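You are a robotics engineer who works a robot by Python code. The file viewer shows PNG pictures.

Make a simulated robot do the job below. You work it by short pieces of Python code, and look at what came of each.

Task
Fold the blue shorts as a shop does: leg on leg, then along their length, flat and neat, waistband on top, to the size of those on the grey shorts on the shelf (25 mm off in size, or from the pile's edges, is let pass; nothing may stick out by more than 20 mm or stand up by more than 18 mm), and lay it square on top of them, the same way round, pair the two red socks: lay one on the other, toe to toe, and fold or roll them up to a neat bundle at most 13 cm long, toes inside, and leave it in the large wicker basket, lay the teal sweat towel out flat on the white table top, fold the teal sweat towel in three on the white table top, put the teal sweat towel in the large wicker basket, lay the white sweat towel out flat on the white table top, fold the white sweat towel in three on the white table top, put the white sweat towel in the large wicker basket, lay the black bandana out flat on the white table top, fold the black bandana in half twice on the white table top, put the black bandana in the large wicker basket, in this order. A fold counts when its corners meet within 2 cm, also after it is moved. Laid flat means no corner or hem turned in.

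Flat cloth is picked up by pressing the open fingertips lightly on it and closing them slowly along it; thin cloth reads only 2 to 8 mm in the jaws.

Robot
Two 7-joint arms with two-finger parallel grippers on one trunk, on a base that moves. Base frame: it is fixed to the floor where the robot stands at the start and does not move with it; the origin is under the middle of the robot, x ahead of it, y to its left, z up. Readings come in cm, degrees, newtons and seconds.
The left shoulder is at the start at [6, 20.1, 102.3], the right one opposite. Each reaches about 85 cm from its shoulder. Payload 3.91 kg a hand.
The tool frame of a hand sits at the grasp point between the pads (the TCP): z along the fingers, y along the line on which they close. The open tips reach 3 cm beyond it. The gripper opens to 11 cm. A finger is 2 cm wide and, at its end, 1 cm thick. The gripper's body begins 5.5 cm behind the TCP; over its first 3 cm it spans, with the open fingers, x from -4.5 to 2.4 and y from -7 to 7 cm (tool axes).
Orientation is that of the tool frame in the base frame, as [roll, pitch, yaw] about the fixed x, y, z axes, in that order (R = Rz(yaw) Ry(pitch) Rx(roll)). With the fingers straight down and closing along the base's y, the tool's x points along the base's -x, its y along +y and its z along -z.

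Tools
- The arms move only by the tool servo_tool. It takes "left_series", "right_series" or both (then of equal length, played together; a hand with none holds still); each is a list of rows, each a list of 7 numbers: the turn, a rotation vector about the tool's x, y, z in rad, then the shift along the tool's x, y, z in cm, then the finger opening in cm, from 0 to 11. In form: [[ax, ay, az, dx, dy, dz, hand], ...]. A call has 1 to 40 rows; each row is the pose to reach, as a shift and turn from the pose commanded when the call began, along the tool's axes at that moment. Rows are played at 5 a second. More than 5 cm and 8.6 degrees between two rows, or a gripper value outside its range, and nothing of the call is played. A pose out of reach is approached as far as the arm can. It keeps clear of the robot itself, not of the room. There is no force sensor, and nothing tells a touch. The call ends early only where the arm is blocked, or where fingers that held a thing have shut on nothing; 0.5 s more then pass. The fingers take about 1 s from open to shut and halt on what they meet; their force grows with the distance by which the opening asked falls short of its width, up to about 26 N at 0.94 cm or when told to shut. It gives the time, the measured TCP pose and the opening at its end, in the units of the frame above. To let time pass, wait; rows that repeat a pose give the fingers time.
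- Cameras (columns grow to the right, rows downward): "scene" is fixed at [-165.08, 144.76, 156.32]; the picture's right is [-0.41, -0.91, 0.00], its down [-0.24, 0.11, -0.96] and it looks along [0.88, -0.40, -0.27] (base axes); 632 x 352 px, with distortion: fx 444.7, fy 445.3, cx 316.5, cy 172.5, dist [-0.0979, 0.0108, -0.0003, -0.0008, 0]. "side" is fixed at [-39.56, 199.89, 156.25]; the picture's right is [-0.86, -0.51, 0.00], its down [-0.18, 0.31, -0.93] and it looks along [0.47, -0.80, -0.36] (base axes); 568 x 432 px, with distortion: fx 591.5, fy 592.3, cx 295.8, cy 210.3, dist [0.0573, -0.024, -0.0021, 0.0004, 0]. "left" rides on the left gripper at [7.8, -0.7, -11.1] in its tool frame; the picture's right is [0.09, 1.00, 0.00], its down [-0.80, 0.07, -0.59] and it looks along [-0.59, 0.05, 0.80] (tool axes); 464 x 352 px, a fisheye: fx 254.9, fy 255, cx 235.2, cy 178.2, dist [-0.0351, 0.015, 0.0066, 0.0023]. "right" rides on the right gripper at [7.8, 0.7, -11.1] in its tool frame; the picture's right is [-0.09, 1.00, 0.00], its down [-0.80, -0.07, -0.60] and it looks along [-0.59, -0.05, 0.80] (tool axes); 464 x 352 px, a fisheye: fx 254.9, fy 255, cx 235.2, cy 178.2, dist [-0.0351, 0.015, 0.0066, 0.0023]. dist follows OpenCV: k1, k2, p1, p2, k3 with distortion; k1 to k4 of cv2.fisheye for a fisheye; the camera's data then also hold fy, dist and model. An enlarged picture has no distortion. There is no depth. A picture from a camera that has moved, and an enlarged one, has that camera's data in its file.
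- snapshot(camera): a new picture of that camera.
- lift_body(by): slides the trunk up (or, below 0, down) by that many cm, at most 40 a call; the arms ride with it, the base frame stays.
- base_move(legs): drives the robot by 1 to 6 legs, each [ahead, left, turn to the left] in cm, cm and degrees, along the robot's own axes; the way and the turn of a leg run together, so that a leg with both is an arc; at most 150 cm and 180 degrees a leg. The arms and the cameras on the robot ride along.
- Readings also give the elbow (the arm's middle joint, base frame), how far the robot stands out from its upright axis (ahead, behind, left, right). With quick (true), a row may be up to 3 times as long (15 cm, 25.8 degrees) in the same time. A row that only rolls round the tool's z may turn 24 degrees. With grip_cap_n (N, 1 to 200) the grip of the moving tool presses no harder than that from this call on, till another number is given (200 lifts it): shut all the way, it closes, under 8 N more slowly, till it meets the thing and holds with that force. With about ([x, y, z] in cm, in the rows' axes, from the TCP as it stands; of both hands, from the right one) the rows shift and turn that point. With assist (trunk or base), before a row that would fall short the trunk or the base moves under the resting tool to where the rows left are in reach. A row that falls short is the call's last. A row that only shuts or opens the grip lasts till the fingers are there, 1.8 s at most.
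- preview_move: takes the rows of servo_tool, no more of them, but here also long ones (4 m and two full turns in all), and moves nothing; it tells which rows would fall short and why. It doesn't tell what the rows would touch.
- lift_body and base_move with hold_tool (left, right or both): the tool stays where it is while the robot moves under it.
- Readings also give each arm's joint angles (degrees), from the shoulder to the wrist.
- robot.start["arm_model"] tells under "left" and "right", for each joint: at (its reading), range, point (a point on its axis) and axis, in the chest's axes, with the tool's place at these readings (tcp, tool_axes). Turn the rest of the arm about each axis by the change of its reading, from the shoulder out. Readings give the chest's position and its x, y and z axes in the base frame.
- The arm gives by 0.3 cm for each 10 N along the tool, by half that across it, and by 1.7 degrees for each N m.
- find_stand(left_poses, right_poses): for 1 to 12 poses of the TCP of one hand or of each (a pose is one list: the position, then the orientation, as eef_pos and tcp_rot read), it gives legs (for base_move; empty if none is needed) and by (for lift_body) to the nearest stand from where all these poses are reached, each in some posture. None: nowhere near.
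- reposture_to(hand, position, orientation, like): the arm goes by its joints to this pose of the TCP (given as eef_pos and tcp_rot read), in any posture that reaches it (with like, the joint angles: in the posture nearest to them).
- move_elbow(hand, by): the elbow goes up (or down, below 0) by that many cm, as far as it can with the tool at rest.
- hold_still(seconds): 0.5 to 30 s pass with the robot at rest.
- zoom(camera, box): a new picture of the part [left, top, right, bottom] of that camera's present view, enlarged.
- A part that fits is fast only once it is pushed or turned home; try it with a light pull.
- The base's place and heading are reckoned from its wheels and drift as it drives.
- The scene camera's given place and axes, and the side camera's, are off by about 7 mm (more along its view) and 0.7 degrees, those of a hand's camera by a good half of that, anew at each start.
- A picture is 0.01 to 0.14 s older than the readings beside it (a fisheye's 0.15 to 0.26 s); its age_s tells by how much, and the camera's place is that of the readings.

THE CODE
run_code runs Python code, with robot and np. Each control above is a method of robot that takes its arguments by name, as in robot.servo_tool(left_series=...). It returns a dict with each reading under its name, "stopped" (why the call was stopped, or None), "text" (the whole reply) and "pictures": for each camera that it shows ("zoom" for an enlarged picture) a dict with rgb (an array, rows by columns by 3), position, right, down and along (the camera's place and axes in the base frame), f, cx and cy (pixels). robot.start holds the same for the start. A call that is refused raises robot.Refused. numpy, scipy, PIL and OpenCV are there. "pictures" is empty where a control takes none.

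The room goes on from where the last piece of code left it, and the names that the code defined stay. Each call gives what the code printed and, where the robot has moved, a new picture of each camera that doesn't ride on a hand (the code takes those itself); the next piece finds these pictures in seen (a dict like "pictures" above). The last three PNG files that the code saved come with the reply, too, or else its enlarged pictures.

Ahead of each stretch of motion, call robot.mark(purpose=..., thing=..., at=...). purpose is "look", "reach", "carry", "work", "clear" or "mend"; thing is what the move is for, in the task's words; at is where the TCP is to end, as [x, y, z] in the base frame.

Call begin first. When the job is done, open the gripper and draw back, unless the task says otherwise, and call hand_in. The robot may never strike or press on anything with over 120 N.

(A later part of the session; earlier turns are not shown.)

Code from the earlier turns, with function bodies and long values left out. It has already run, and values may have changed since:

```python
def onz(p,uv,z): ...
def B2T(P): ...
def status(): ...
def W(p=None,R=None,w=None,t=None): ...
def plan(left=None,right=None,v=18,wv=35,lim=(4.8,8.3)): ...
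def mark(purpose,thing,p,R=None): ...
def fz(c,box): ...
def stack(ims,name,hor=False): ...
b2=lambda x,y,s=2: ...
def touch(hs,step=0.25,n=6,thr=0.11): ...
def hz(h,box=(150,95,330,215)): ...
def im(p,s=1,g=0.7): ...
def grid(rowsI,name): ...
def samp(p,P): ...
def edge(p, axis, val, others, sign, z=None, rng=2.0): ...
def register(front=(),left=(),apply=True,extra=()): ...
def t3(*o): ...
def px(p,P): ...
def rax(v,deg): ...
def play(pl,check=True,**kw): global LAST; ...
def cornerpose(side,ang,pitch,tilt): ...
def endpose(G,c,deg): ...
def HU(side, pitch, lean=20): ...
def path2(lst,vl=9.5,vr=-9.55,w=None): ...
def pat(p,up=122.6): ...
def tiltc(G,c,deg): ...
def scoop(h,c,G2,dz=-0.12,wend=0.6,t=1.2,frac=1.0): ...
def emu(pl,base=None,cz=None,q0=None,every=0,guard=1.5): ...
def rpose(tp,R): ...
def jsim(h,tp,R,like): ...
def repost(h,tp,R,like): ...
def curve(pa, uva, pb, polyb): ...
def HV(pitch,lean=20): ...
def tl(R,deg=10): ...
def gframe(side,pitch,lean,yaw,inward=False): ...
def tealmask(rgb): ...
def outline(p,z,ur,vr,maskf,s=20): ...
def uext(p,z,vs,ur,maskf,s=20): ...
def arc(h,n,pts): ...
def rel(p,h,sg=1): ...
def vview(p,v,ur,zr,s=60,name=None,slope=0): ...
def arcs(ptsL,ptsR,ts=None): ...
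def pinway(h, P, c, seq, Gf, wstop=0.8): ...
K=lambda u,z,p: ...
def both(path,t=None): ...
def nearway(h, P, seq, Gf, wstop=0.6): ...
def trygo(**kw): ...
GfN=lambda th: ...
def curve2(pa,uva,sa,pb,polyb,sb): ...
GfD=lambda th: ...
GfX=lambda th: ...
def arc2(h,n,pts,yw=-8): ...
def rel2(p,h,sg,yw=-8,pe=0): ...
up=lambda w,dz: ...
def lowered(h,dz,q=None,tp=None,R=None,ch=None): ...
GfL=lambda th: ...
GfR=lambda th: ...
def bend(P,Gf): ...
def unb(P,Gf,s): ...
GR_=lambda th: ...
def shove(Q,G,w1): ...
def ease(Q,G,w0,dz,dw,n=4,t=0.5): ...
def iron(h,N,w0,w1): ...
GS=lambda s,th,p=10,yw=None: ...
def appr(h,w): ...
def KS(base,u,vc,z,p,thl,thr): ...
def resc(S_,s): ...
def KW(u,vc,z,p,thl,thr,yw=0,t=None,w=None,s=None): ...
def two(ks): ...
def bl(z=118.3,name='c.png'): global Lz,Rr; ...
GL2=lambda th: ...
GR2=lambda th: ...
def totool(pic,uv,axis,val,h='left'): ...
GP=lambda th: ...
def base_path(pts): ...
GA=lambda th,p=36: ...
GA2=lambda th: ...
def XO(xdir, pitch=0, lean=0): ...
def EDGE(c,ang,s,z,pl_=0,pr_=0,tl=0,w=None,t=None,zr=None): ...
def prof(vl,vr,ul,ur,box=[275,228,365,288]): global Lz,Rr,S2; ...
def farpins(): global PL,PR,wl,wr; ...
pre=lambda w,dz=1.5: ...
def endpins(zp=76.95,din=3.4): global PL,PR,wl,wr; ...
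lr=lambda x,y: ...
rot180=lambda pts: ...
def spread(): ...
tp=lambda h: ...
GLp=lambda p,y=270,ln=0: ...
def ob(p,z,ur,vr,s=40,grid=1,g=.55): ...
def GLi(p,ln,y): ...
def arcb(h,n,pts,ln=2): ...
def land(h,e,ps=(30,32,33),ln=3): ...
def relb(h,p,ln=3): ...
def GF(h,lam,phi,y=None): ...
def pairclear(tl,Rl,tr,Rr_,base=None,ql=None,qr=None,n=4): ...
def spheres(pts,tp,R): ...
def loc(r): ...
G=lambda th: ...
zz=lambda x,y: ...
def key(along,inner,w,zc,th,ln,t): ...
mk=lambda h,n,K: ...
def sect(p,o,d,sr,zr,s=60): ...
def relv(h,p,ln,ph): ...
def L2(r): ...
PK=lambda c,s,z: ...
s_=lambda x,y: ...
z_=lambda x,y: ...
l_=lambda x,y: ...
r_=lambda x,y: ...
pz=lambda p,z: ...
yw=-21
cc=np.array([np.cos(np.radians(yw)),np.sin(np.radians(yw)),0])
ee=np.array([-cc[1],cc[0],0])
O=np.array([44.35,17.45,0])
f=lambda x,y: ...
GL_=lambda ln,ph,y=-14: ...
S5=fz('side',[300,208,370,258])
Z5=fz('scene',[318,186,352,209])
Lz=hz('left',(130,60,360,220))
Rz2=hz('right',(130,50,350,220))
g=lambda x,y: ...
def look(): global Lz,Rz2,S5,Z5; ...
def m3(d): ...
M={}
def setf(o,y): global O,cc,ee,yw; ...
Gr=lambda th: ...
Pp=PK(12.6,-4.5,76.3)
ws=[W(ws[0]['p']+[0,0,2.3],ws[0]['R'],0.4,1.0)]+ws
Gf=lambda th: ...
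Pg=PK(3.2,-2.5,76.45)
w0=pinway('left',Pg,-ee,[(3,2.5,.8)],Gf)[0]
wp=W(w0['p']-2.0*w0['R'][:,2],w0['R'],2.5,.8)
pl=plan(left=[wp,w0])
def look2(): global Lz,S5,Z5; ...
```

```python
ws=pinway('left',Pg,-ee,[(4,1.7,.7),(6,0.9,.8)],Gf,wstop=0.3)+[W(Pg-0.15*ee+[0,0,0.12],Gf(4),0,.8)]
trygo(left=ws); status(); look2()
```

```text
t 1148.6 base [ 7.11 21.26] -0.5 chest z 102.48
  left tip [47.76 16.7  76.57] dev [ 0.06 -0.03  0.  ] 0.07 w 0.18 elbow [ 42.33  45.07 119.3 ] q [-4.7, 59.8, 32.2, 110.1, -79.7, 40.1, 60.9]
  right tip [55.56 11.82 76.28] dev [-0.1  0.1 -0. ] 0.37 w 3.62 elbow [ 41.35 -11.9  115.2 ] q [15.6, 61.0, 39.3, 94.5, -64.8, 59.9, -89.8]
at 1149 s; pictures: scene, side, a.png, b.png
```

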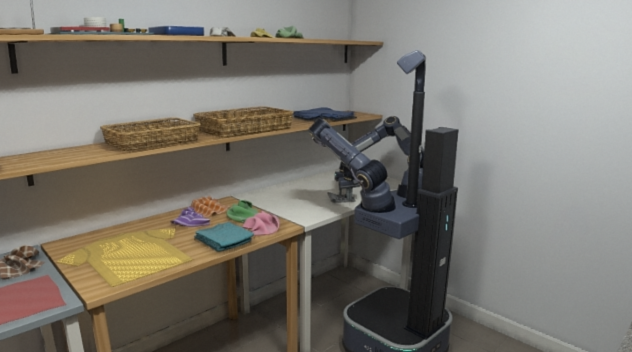

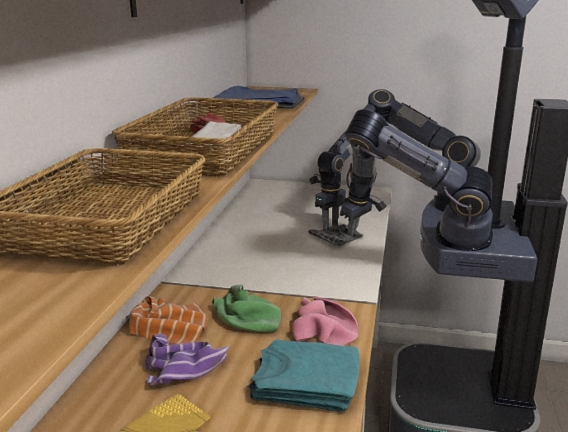

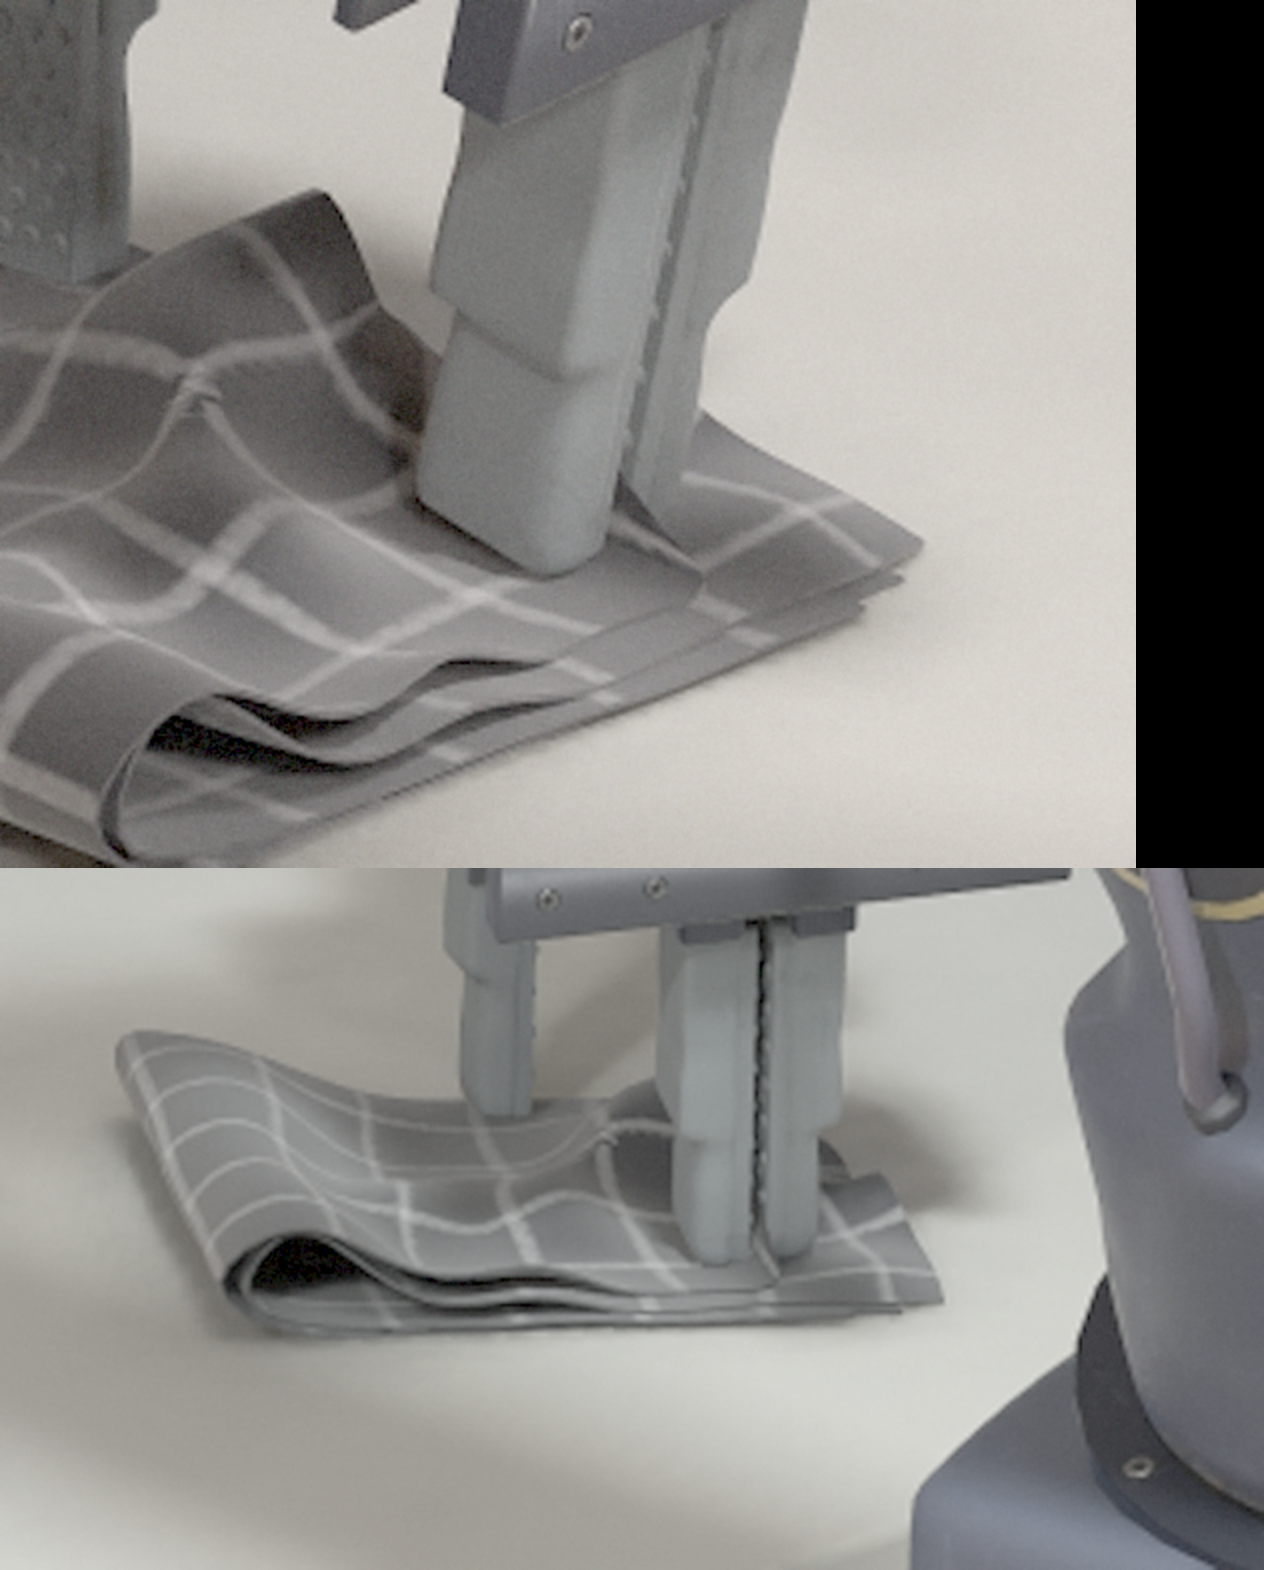

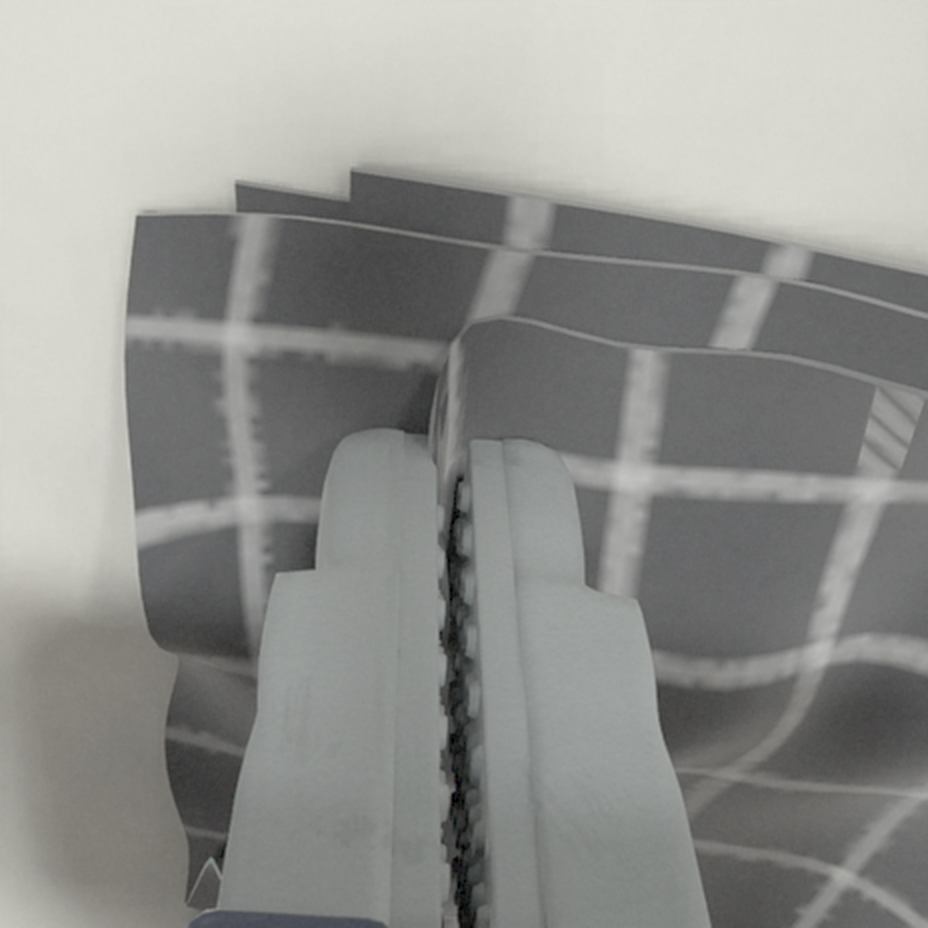

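```python
Lw=[W(PK(3.0,-2.5,77.8),GF('left',15,8),t=.6),W(PK(2.0,-2.3,78.5),GF('left',18,24),t=.8),W(PK(1.45,-2.0,77.9),GF('left',20,36),t=.7),W(PK(1.45,-1.95,77.2),GF('left',20,40),t=.5)]
pl=plan(left=Lw); emu(pl,guard=1.0)
mark('mend','black bandana',Lw[-1]['p'],Lw[-1]['R'])
try: play(pl)
except RuntimeError as e: print(e)
status(); look()
```

```text
left rows 15 q [-39.  71.  19. 110. -93.  73.  89.] elbow [ 38.  27. 120.] wrist [31. 10. 94.] err 0.03 {'table': 3.6}
arm-arm 2.2
t 1152.1 base [ 7.11 21.26] -0.5 chest z 102.49
  left tip [46.1  17.3  77.18] dev [ 0.08 -0.07 -0.02] 0.33 w 0.18 elbow [ 38.03  26.6  119.8 ] q [-38.6, 70.8, 18.7, 109.7, -93.0, 73.0, 88.6]
  right tip [55.55 11.8  76.29] dev [-0.1   0.08  0.01] 0.43 w 3.62 elbow [ 41.35 -11.9  115.1 ] q [15.6, 61.1, 39.3, 94.5, -64.8, 59.9, -89.8]
at 1152 s; pictures: scene, side, a.png, b.png, c.png
```

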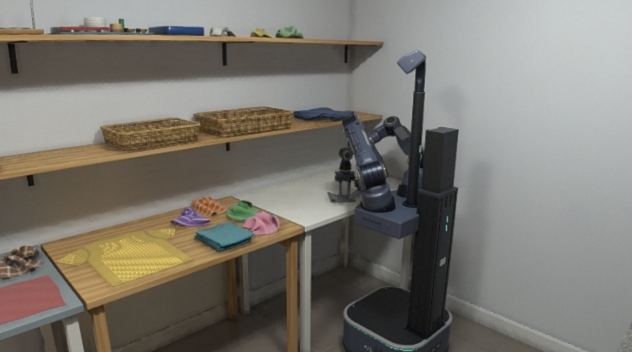

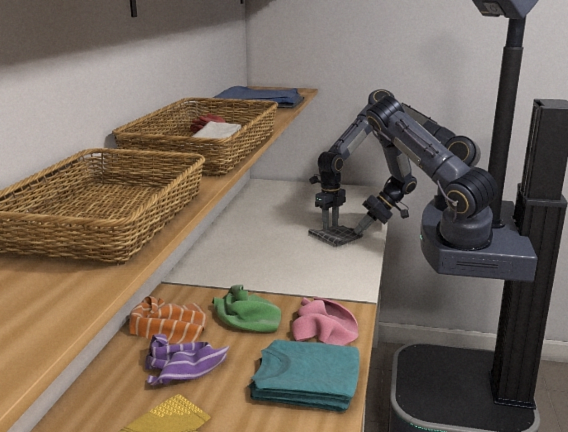

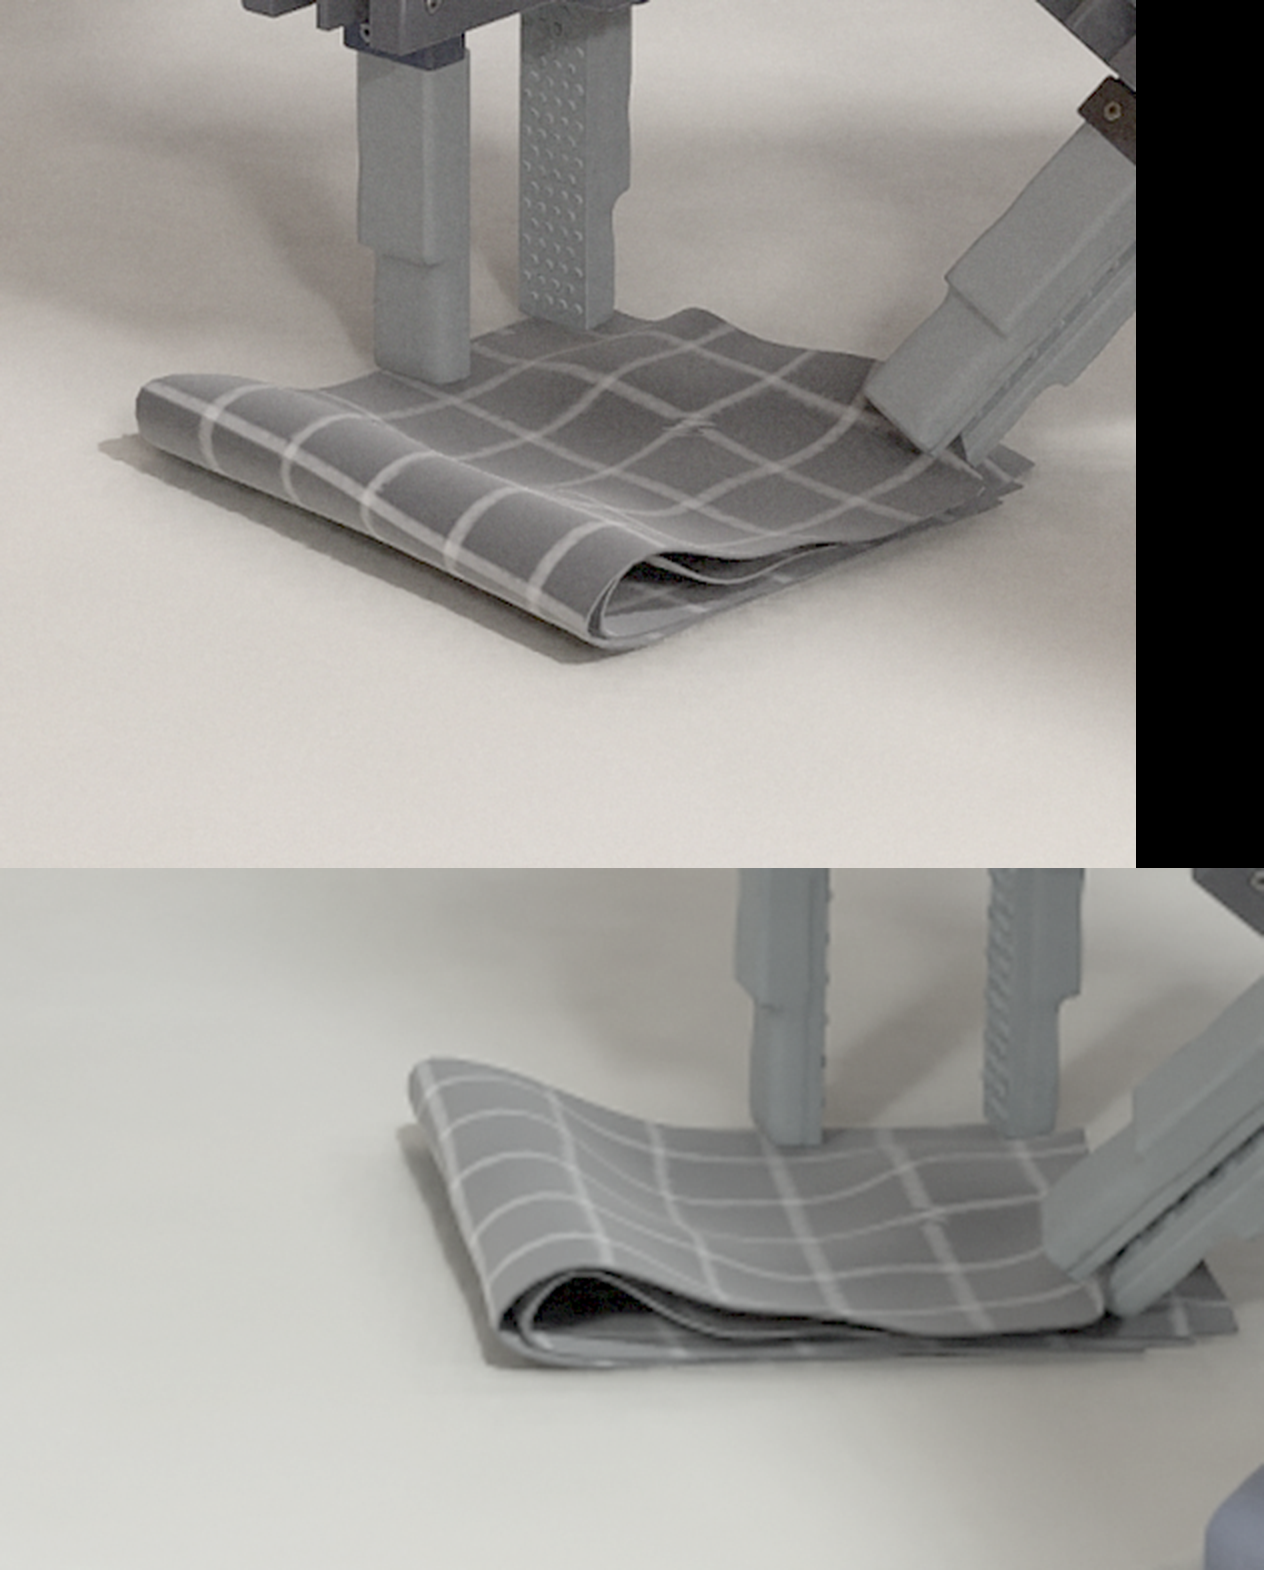

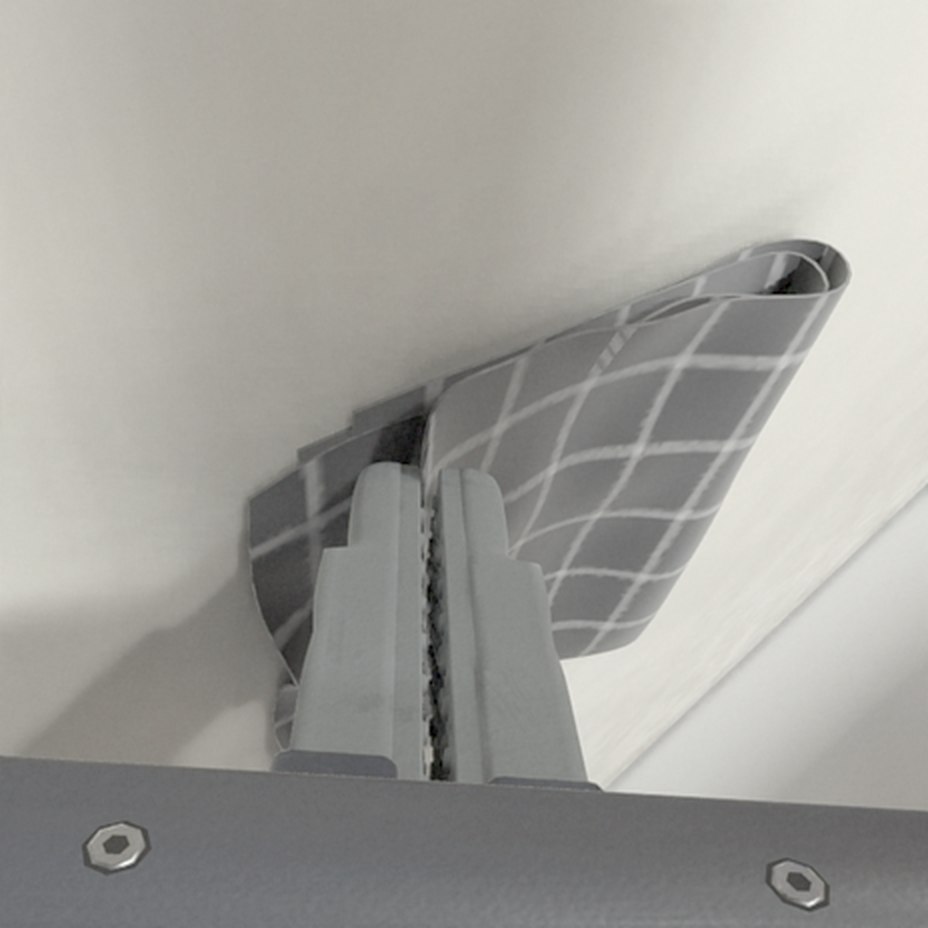

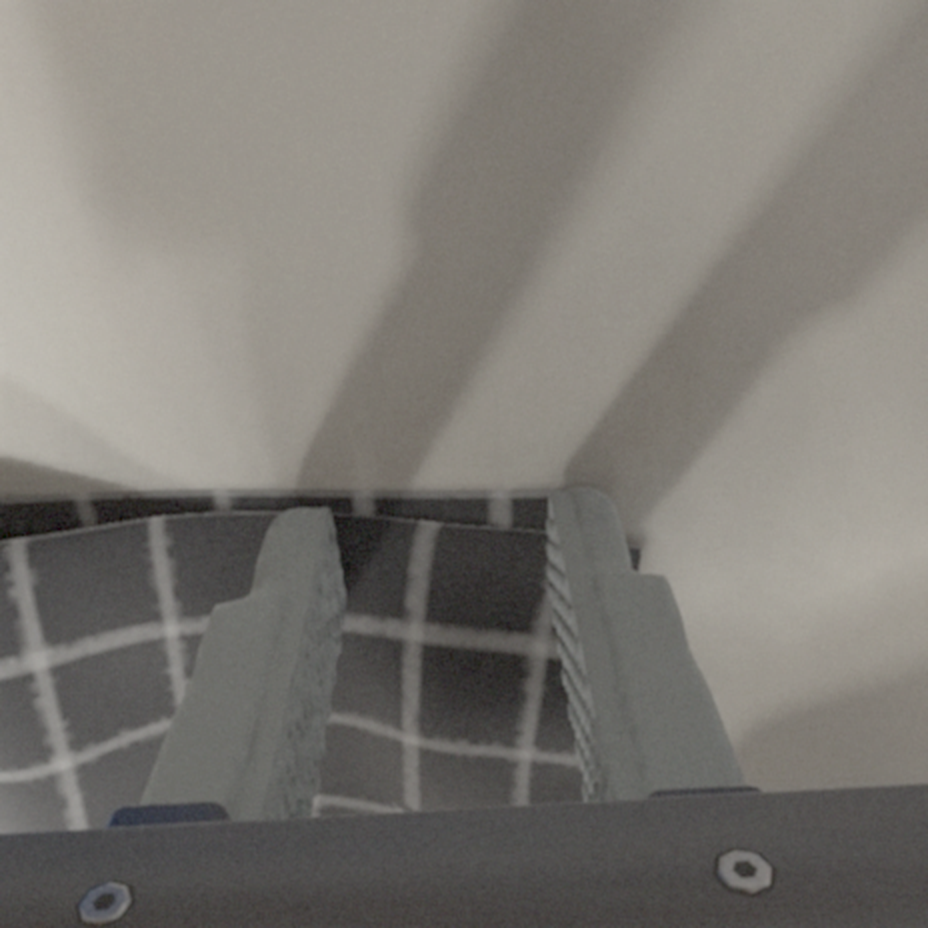

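```python
def outq(h,c,s,z,ph,ln,w,t):
    # pose by the pad edge of the outer (right-hand side) finger
    y=np.cos(np.radians(ph))*(-ee)+np.array([0,0,-np.sin(np.radians(ph))])
    return W(PK(c,s,z)-max(w,.2)/2*y,GF(h,ln,ph),w,t)
Lw=[outq('left',1.4,-1.75,77.3,38,19,1.6,.8),outq('left',1.3,0.1,77.35,24,13,2.8,.7),outq('left',1.2,2.0,77.3,9,7,4.2,.7)]
pl=plan(left=Lw); emu(pl,guard=1.0)
mark('mend','black bandana',Lw[-1]['p'],Lw[-1]['R'])
try: play(pl)
except RuntimeError as e: print(e)
status(); look2()
```

```text
left rows 13 q [-17.  62.  31. 108. -76.  55.  67.] elbow [ 42.  39. 121.] wrist [ 40.  15. 101.] err 0.02 {'table': 3.7}
arm-arm 4.1
t 1154.9 base [ 7.11 21.26] -0.5 chest z 102.49
  left tip [44.82 15.87 77.6 ] dev [ 0.06 -0.09 -0.03] 0.16 w 4.06 elbow [ 41.67  38.52 120.5 ] q [-17.3, 62.0, 31.6, 107.7, -75.8, 55.8, 66.7]
  right tip [55.55 11.83 76.28] dev [-0.11  0.11 -0.  ] 0.43 w 3.62 elbow [ 41.35 -11.9  115.2 ] q [15.6, 61.0, 39.3, 94.5, -64.8, 59.8, -89.8]
at 1155 s; pictures: scene, side, a.png, b.png
```

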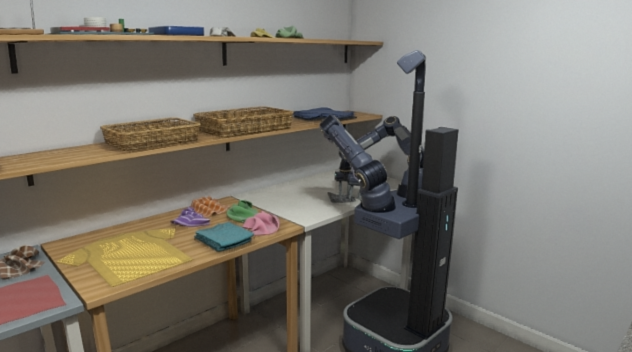

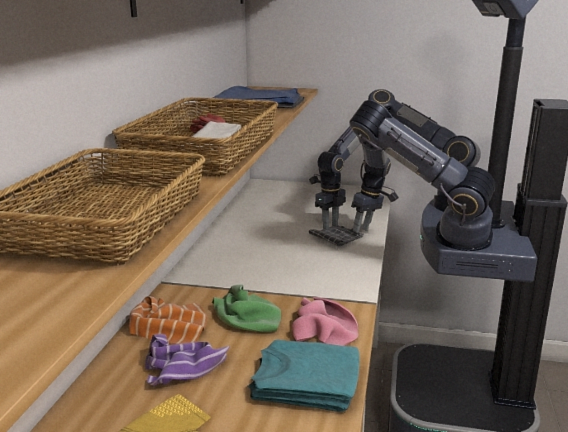

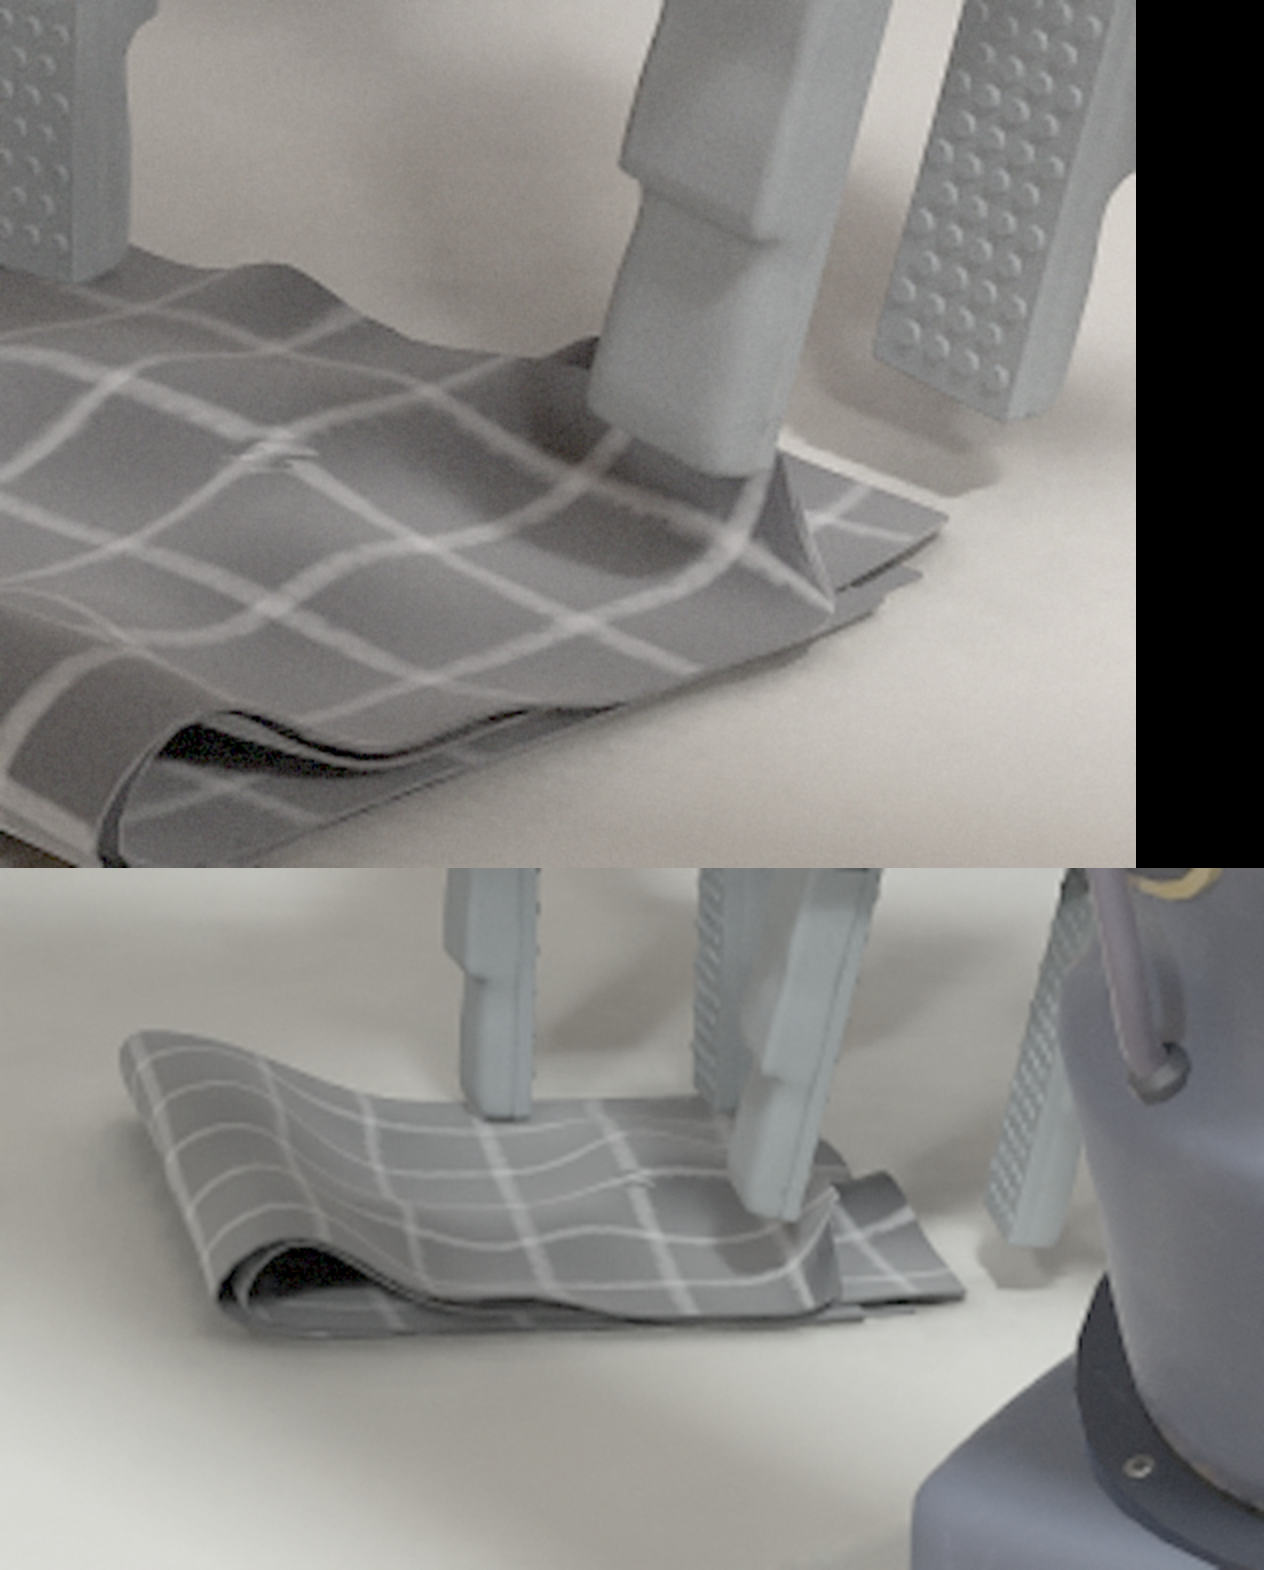

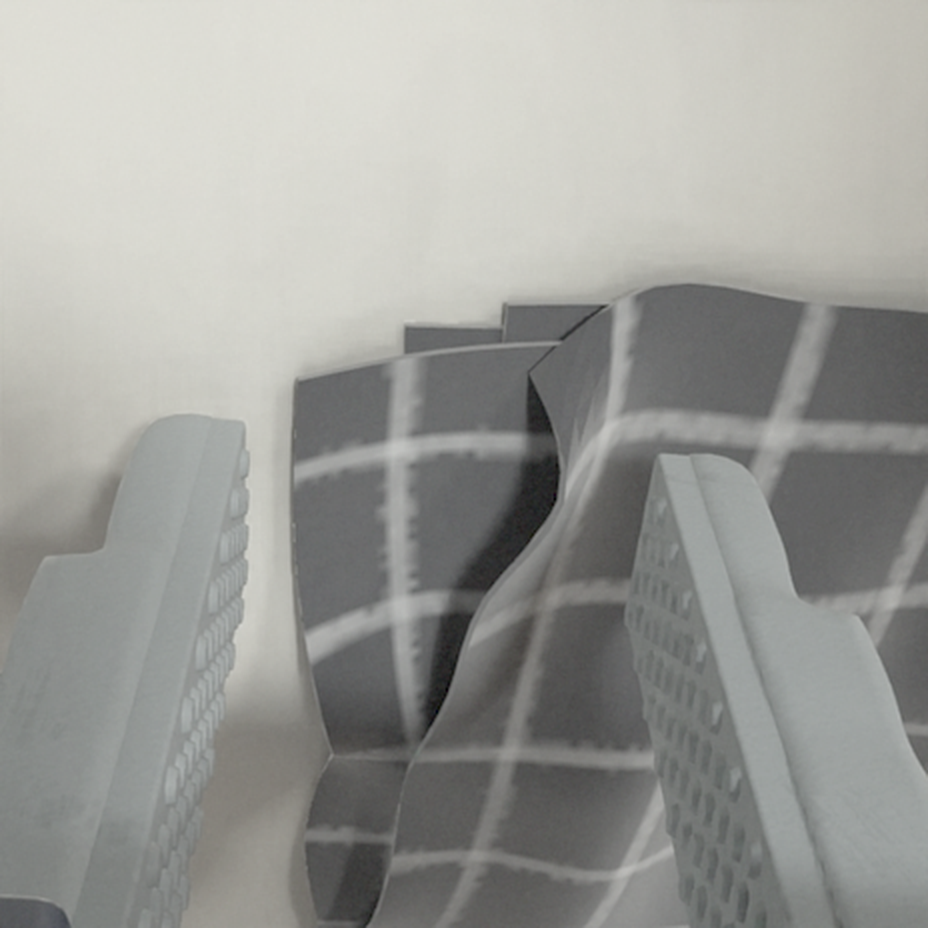

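```python
m3({'A':((922,574),(916,1310),(405,326)),'B':((884,598),(862,1318),(505,303)),'C':((948,518),(967,1295),(297,379)),'D':((781,452),(834,1187),(528,373))})
Lw=[outq('left',1.2,1.9,76.13,7,4,4.2,.7),outq('left',1.2,0.15,76.13,7,4,4.2,1.5)]
pl=plan(left=Lw); emu(pl,guard=1.0)
mark('mend','black bandana',Lw[-1]['p'],Lw[-1]['R'])
try: play(pl)
except RuntimeError as e: print(e)
status(); look2()
```

```text
A c -0.12 s 0.23 z 75.86 [43.5  16.44 75.86] [0.08, 0.03, 0.08]
B c -0.43 s -0.85 z 75.93 [43.85 17.52 75.93] [0.1, 0.11, 0.07]
C c 0.47 s 1.40 z 75.94 [43.34 15.15 75.94] [0.08, 0.07, 0.08]
D c 0.15 s -1.23 z 77.72 [44.54 17.5  77.72] [0.41, 0.54, 0.74]
left rows 13 q [-13.  63.  32. 106. -74.  55.  61.] elbow [ 43.  40. 119.] wrist [ 43.  16. 100.] err 0.01 {'table': 7.9}
arm-arm 2.7
t 1157.8 base [ 7.11 21.26] -0.5 chest z 102.49
  left tip [45.84 17.4  76.41] dev [ 0.03 -0.11  0.02] 0.14 w 4.09 elbow [ 42.44  40.37 119.3 ] q [-13.1, 62.9, 31.4, 105.9, -73.1, 55.0, 60.4]
  right tip [55.55 11.82 76.28] dev [-0.11  0.1  -0.  ] 0.43 w 3.62 elbow [ 41.35 -11.9  115.2 ] q [15.6, 61.1, 39.3, 94.5, -64.8, 59.8, -89.8]
at 1158 s; pictures: scene, side, a.png, b.png
```

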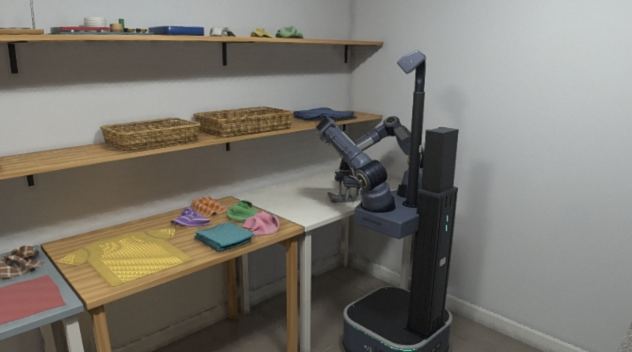

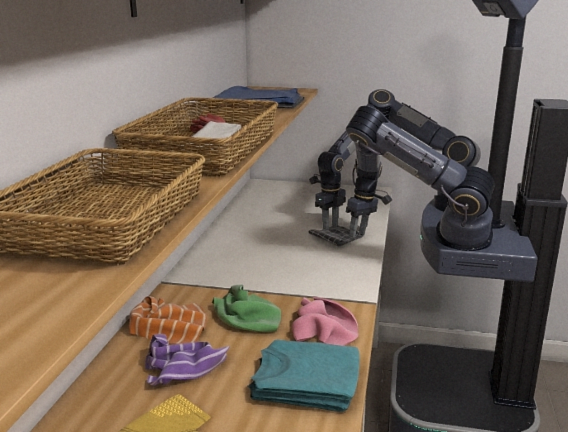

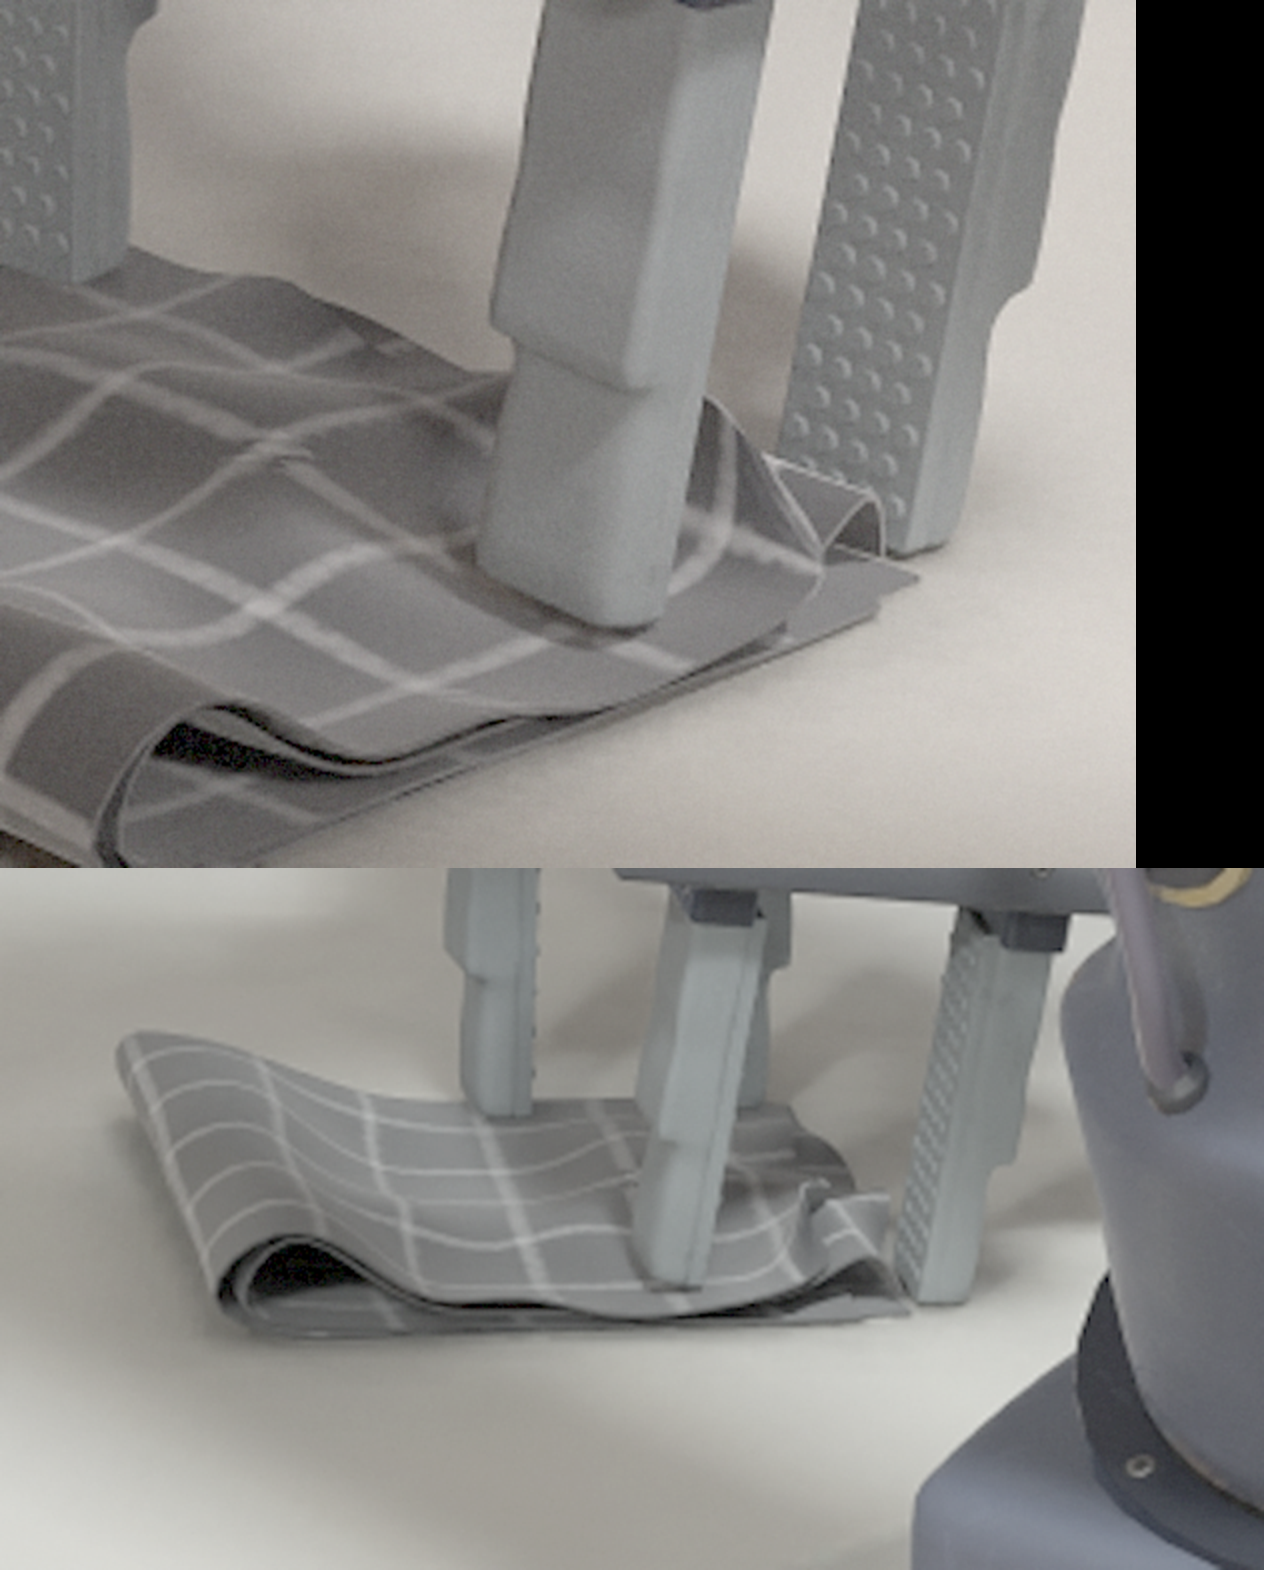

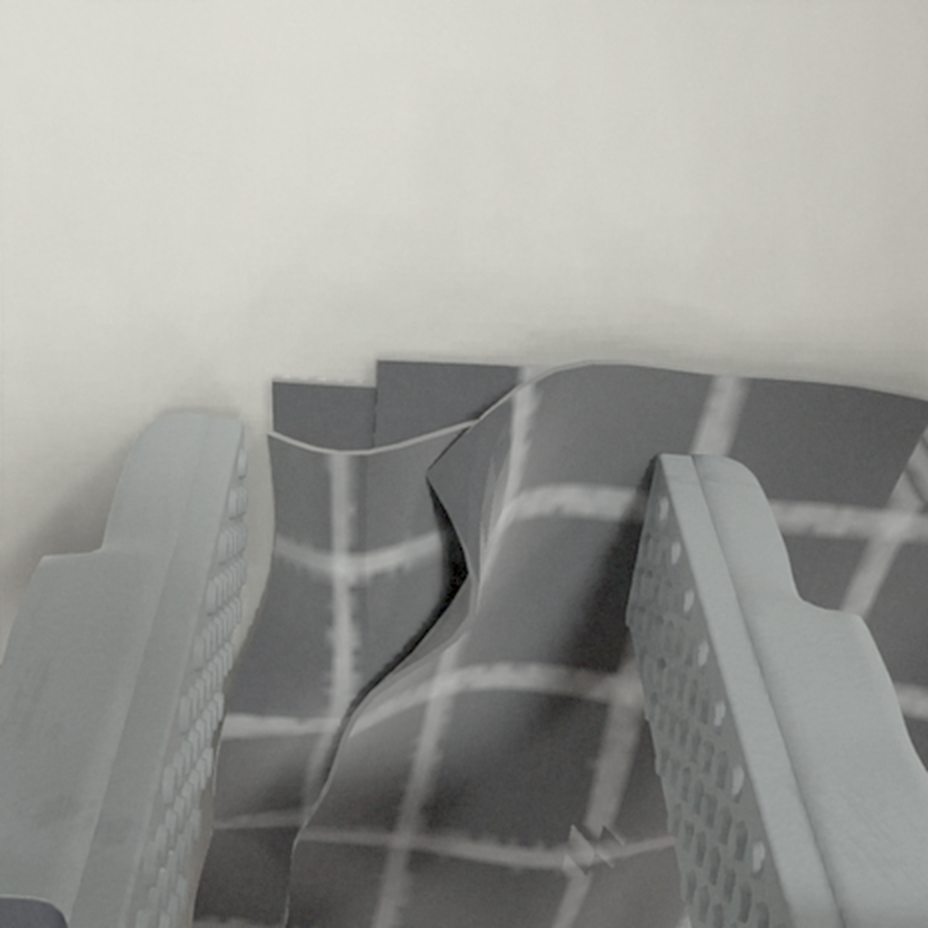

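```python
S5=fz('side',[352,228,366,239]); Z5=fz('scene',[344,196,352,202]); Lz=hz('left',(195,115,265,185))
stack([im(S5,2,.5),im(Z5,2,.5)],'a.png'); im(Lz,2,.5).save('b.png')
```

```text
at 1158 s; pictures: a.png, b.png
```

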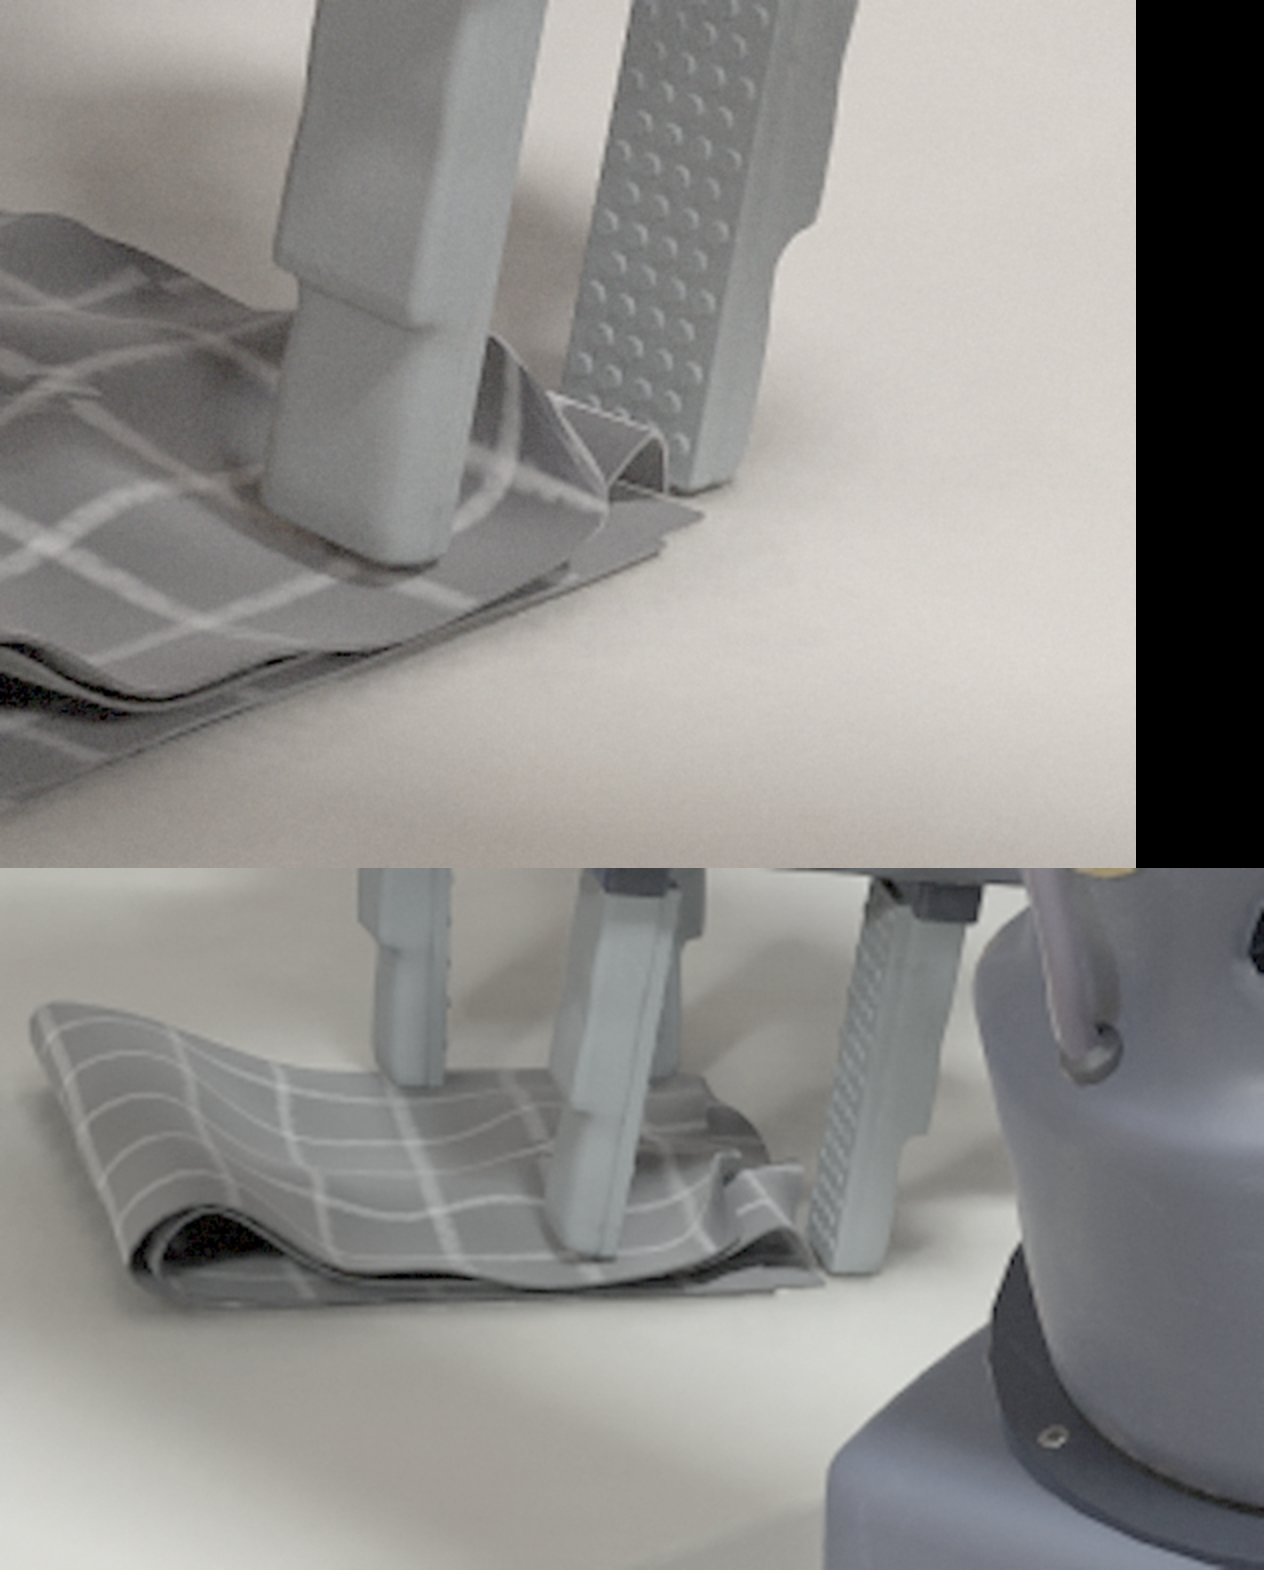

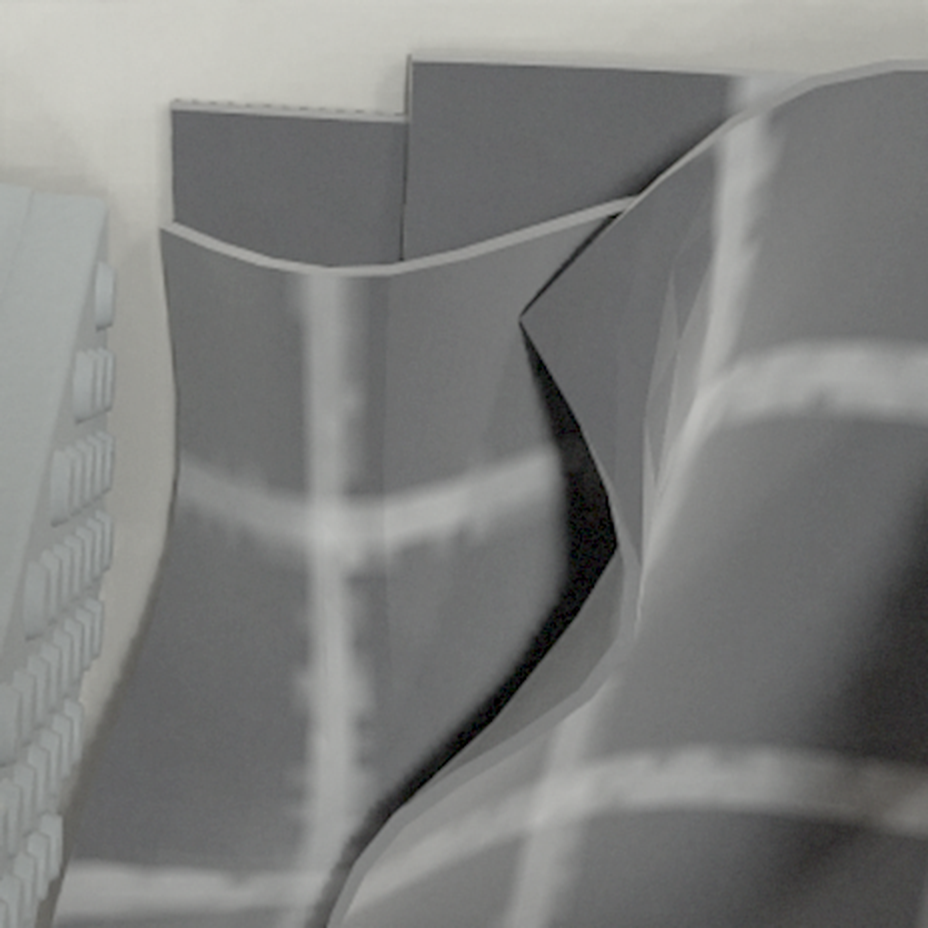

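```python
m3({'A':((704,515),(824,1283),(174,100)),'B':((668,540),(778,1291),(410,56)),'C':((666,497),(820,1272),(161,228)),'arch':((648,428),(778,1226),(360,270)),'D':((606,480),(738,1215),(520,318)),'Dtop':((497,336),(728,1153),(628,600))})
print(L2(t3((S5,b2(578,450)),(Lz,b2(520,318)))),L2(t3((S5,b2(606,480)),(Lz,b2(520,318)))))
```

```text
A c -0.25 s 0.01 z 75.91 [43.52 16.7  75.91] [0.08, 0.08, 0.16]
B c -0.55 s -1.00 z 75.97 [43.83 17.71 75.97] [0.09, 0.14, 0.19]
C c 0.35 s 0.07 z 75.92 [43.98 16.31 75.92] [0.1, 0.1, 0.19]
arch c -0.07 s -0.81 z 77.08 [44.12 17.28 77.08] [0.09, 0.1, 0.1]
D c 0.07 s -1.53 z 77.01 [44.64 17.81 77.01] [0.35, 0.17, 0.21]
Dtop c 1.01 s -1.80 z 78.16 [45.57 17.5  78.16] [0.13, 0.26, 0.17]
('c 0.24 s -1.56 z 77.02', array([44.79, 17.73, 77.02]), [0.05, 0.05]) ('c 0.11 s -1.49 z 76.84', array([44.65, 17.75, 76.84]), [0.27, 0.27])
at 1158 s; pictures: none, as the robot has not moved
```

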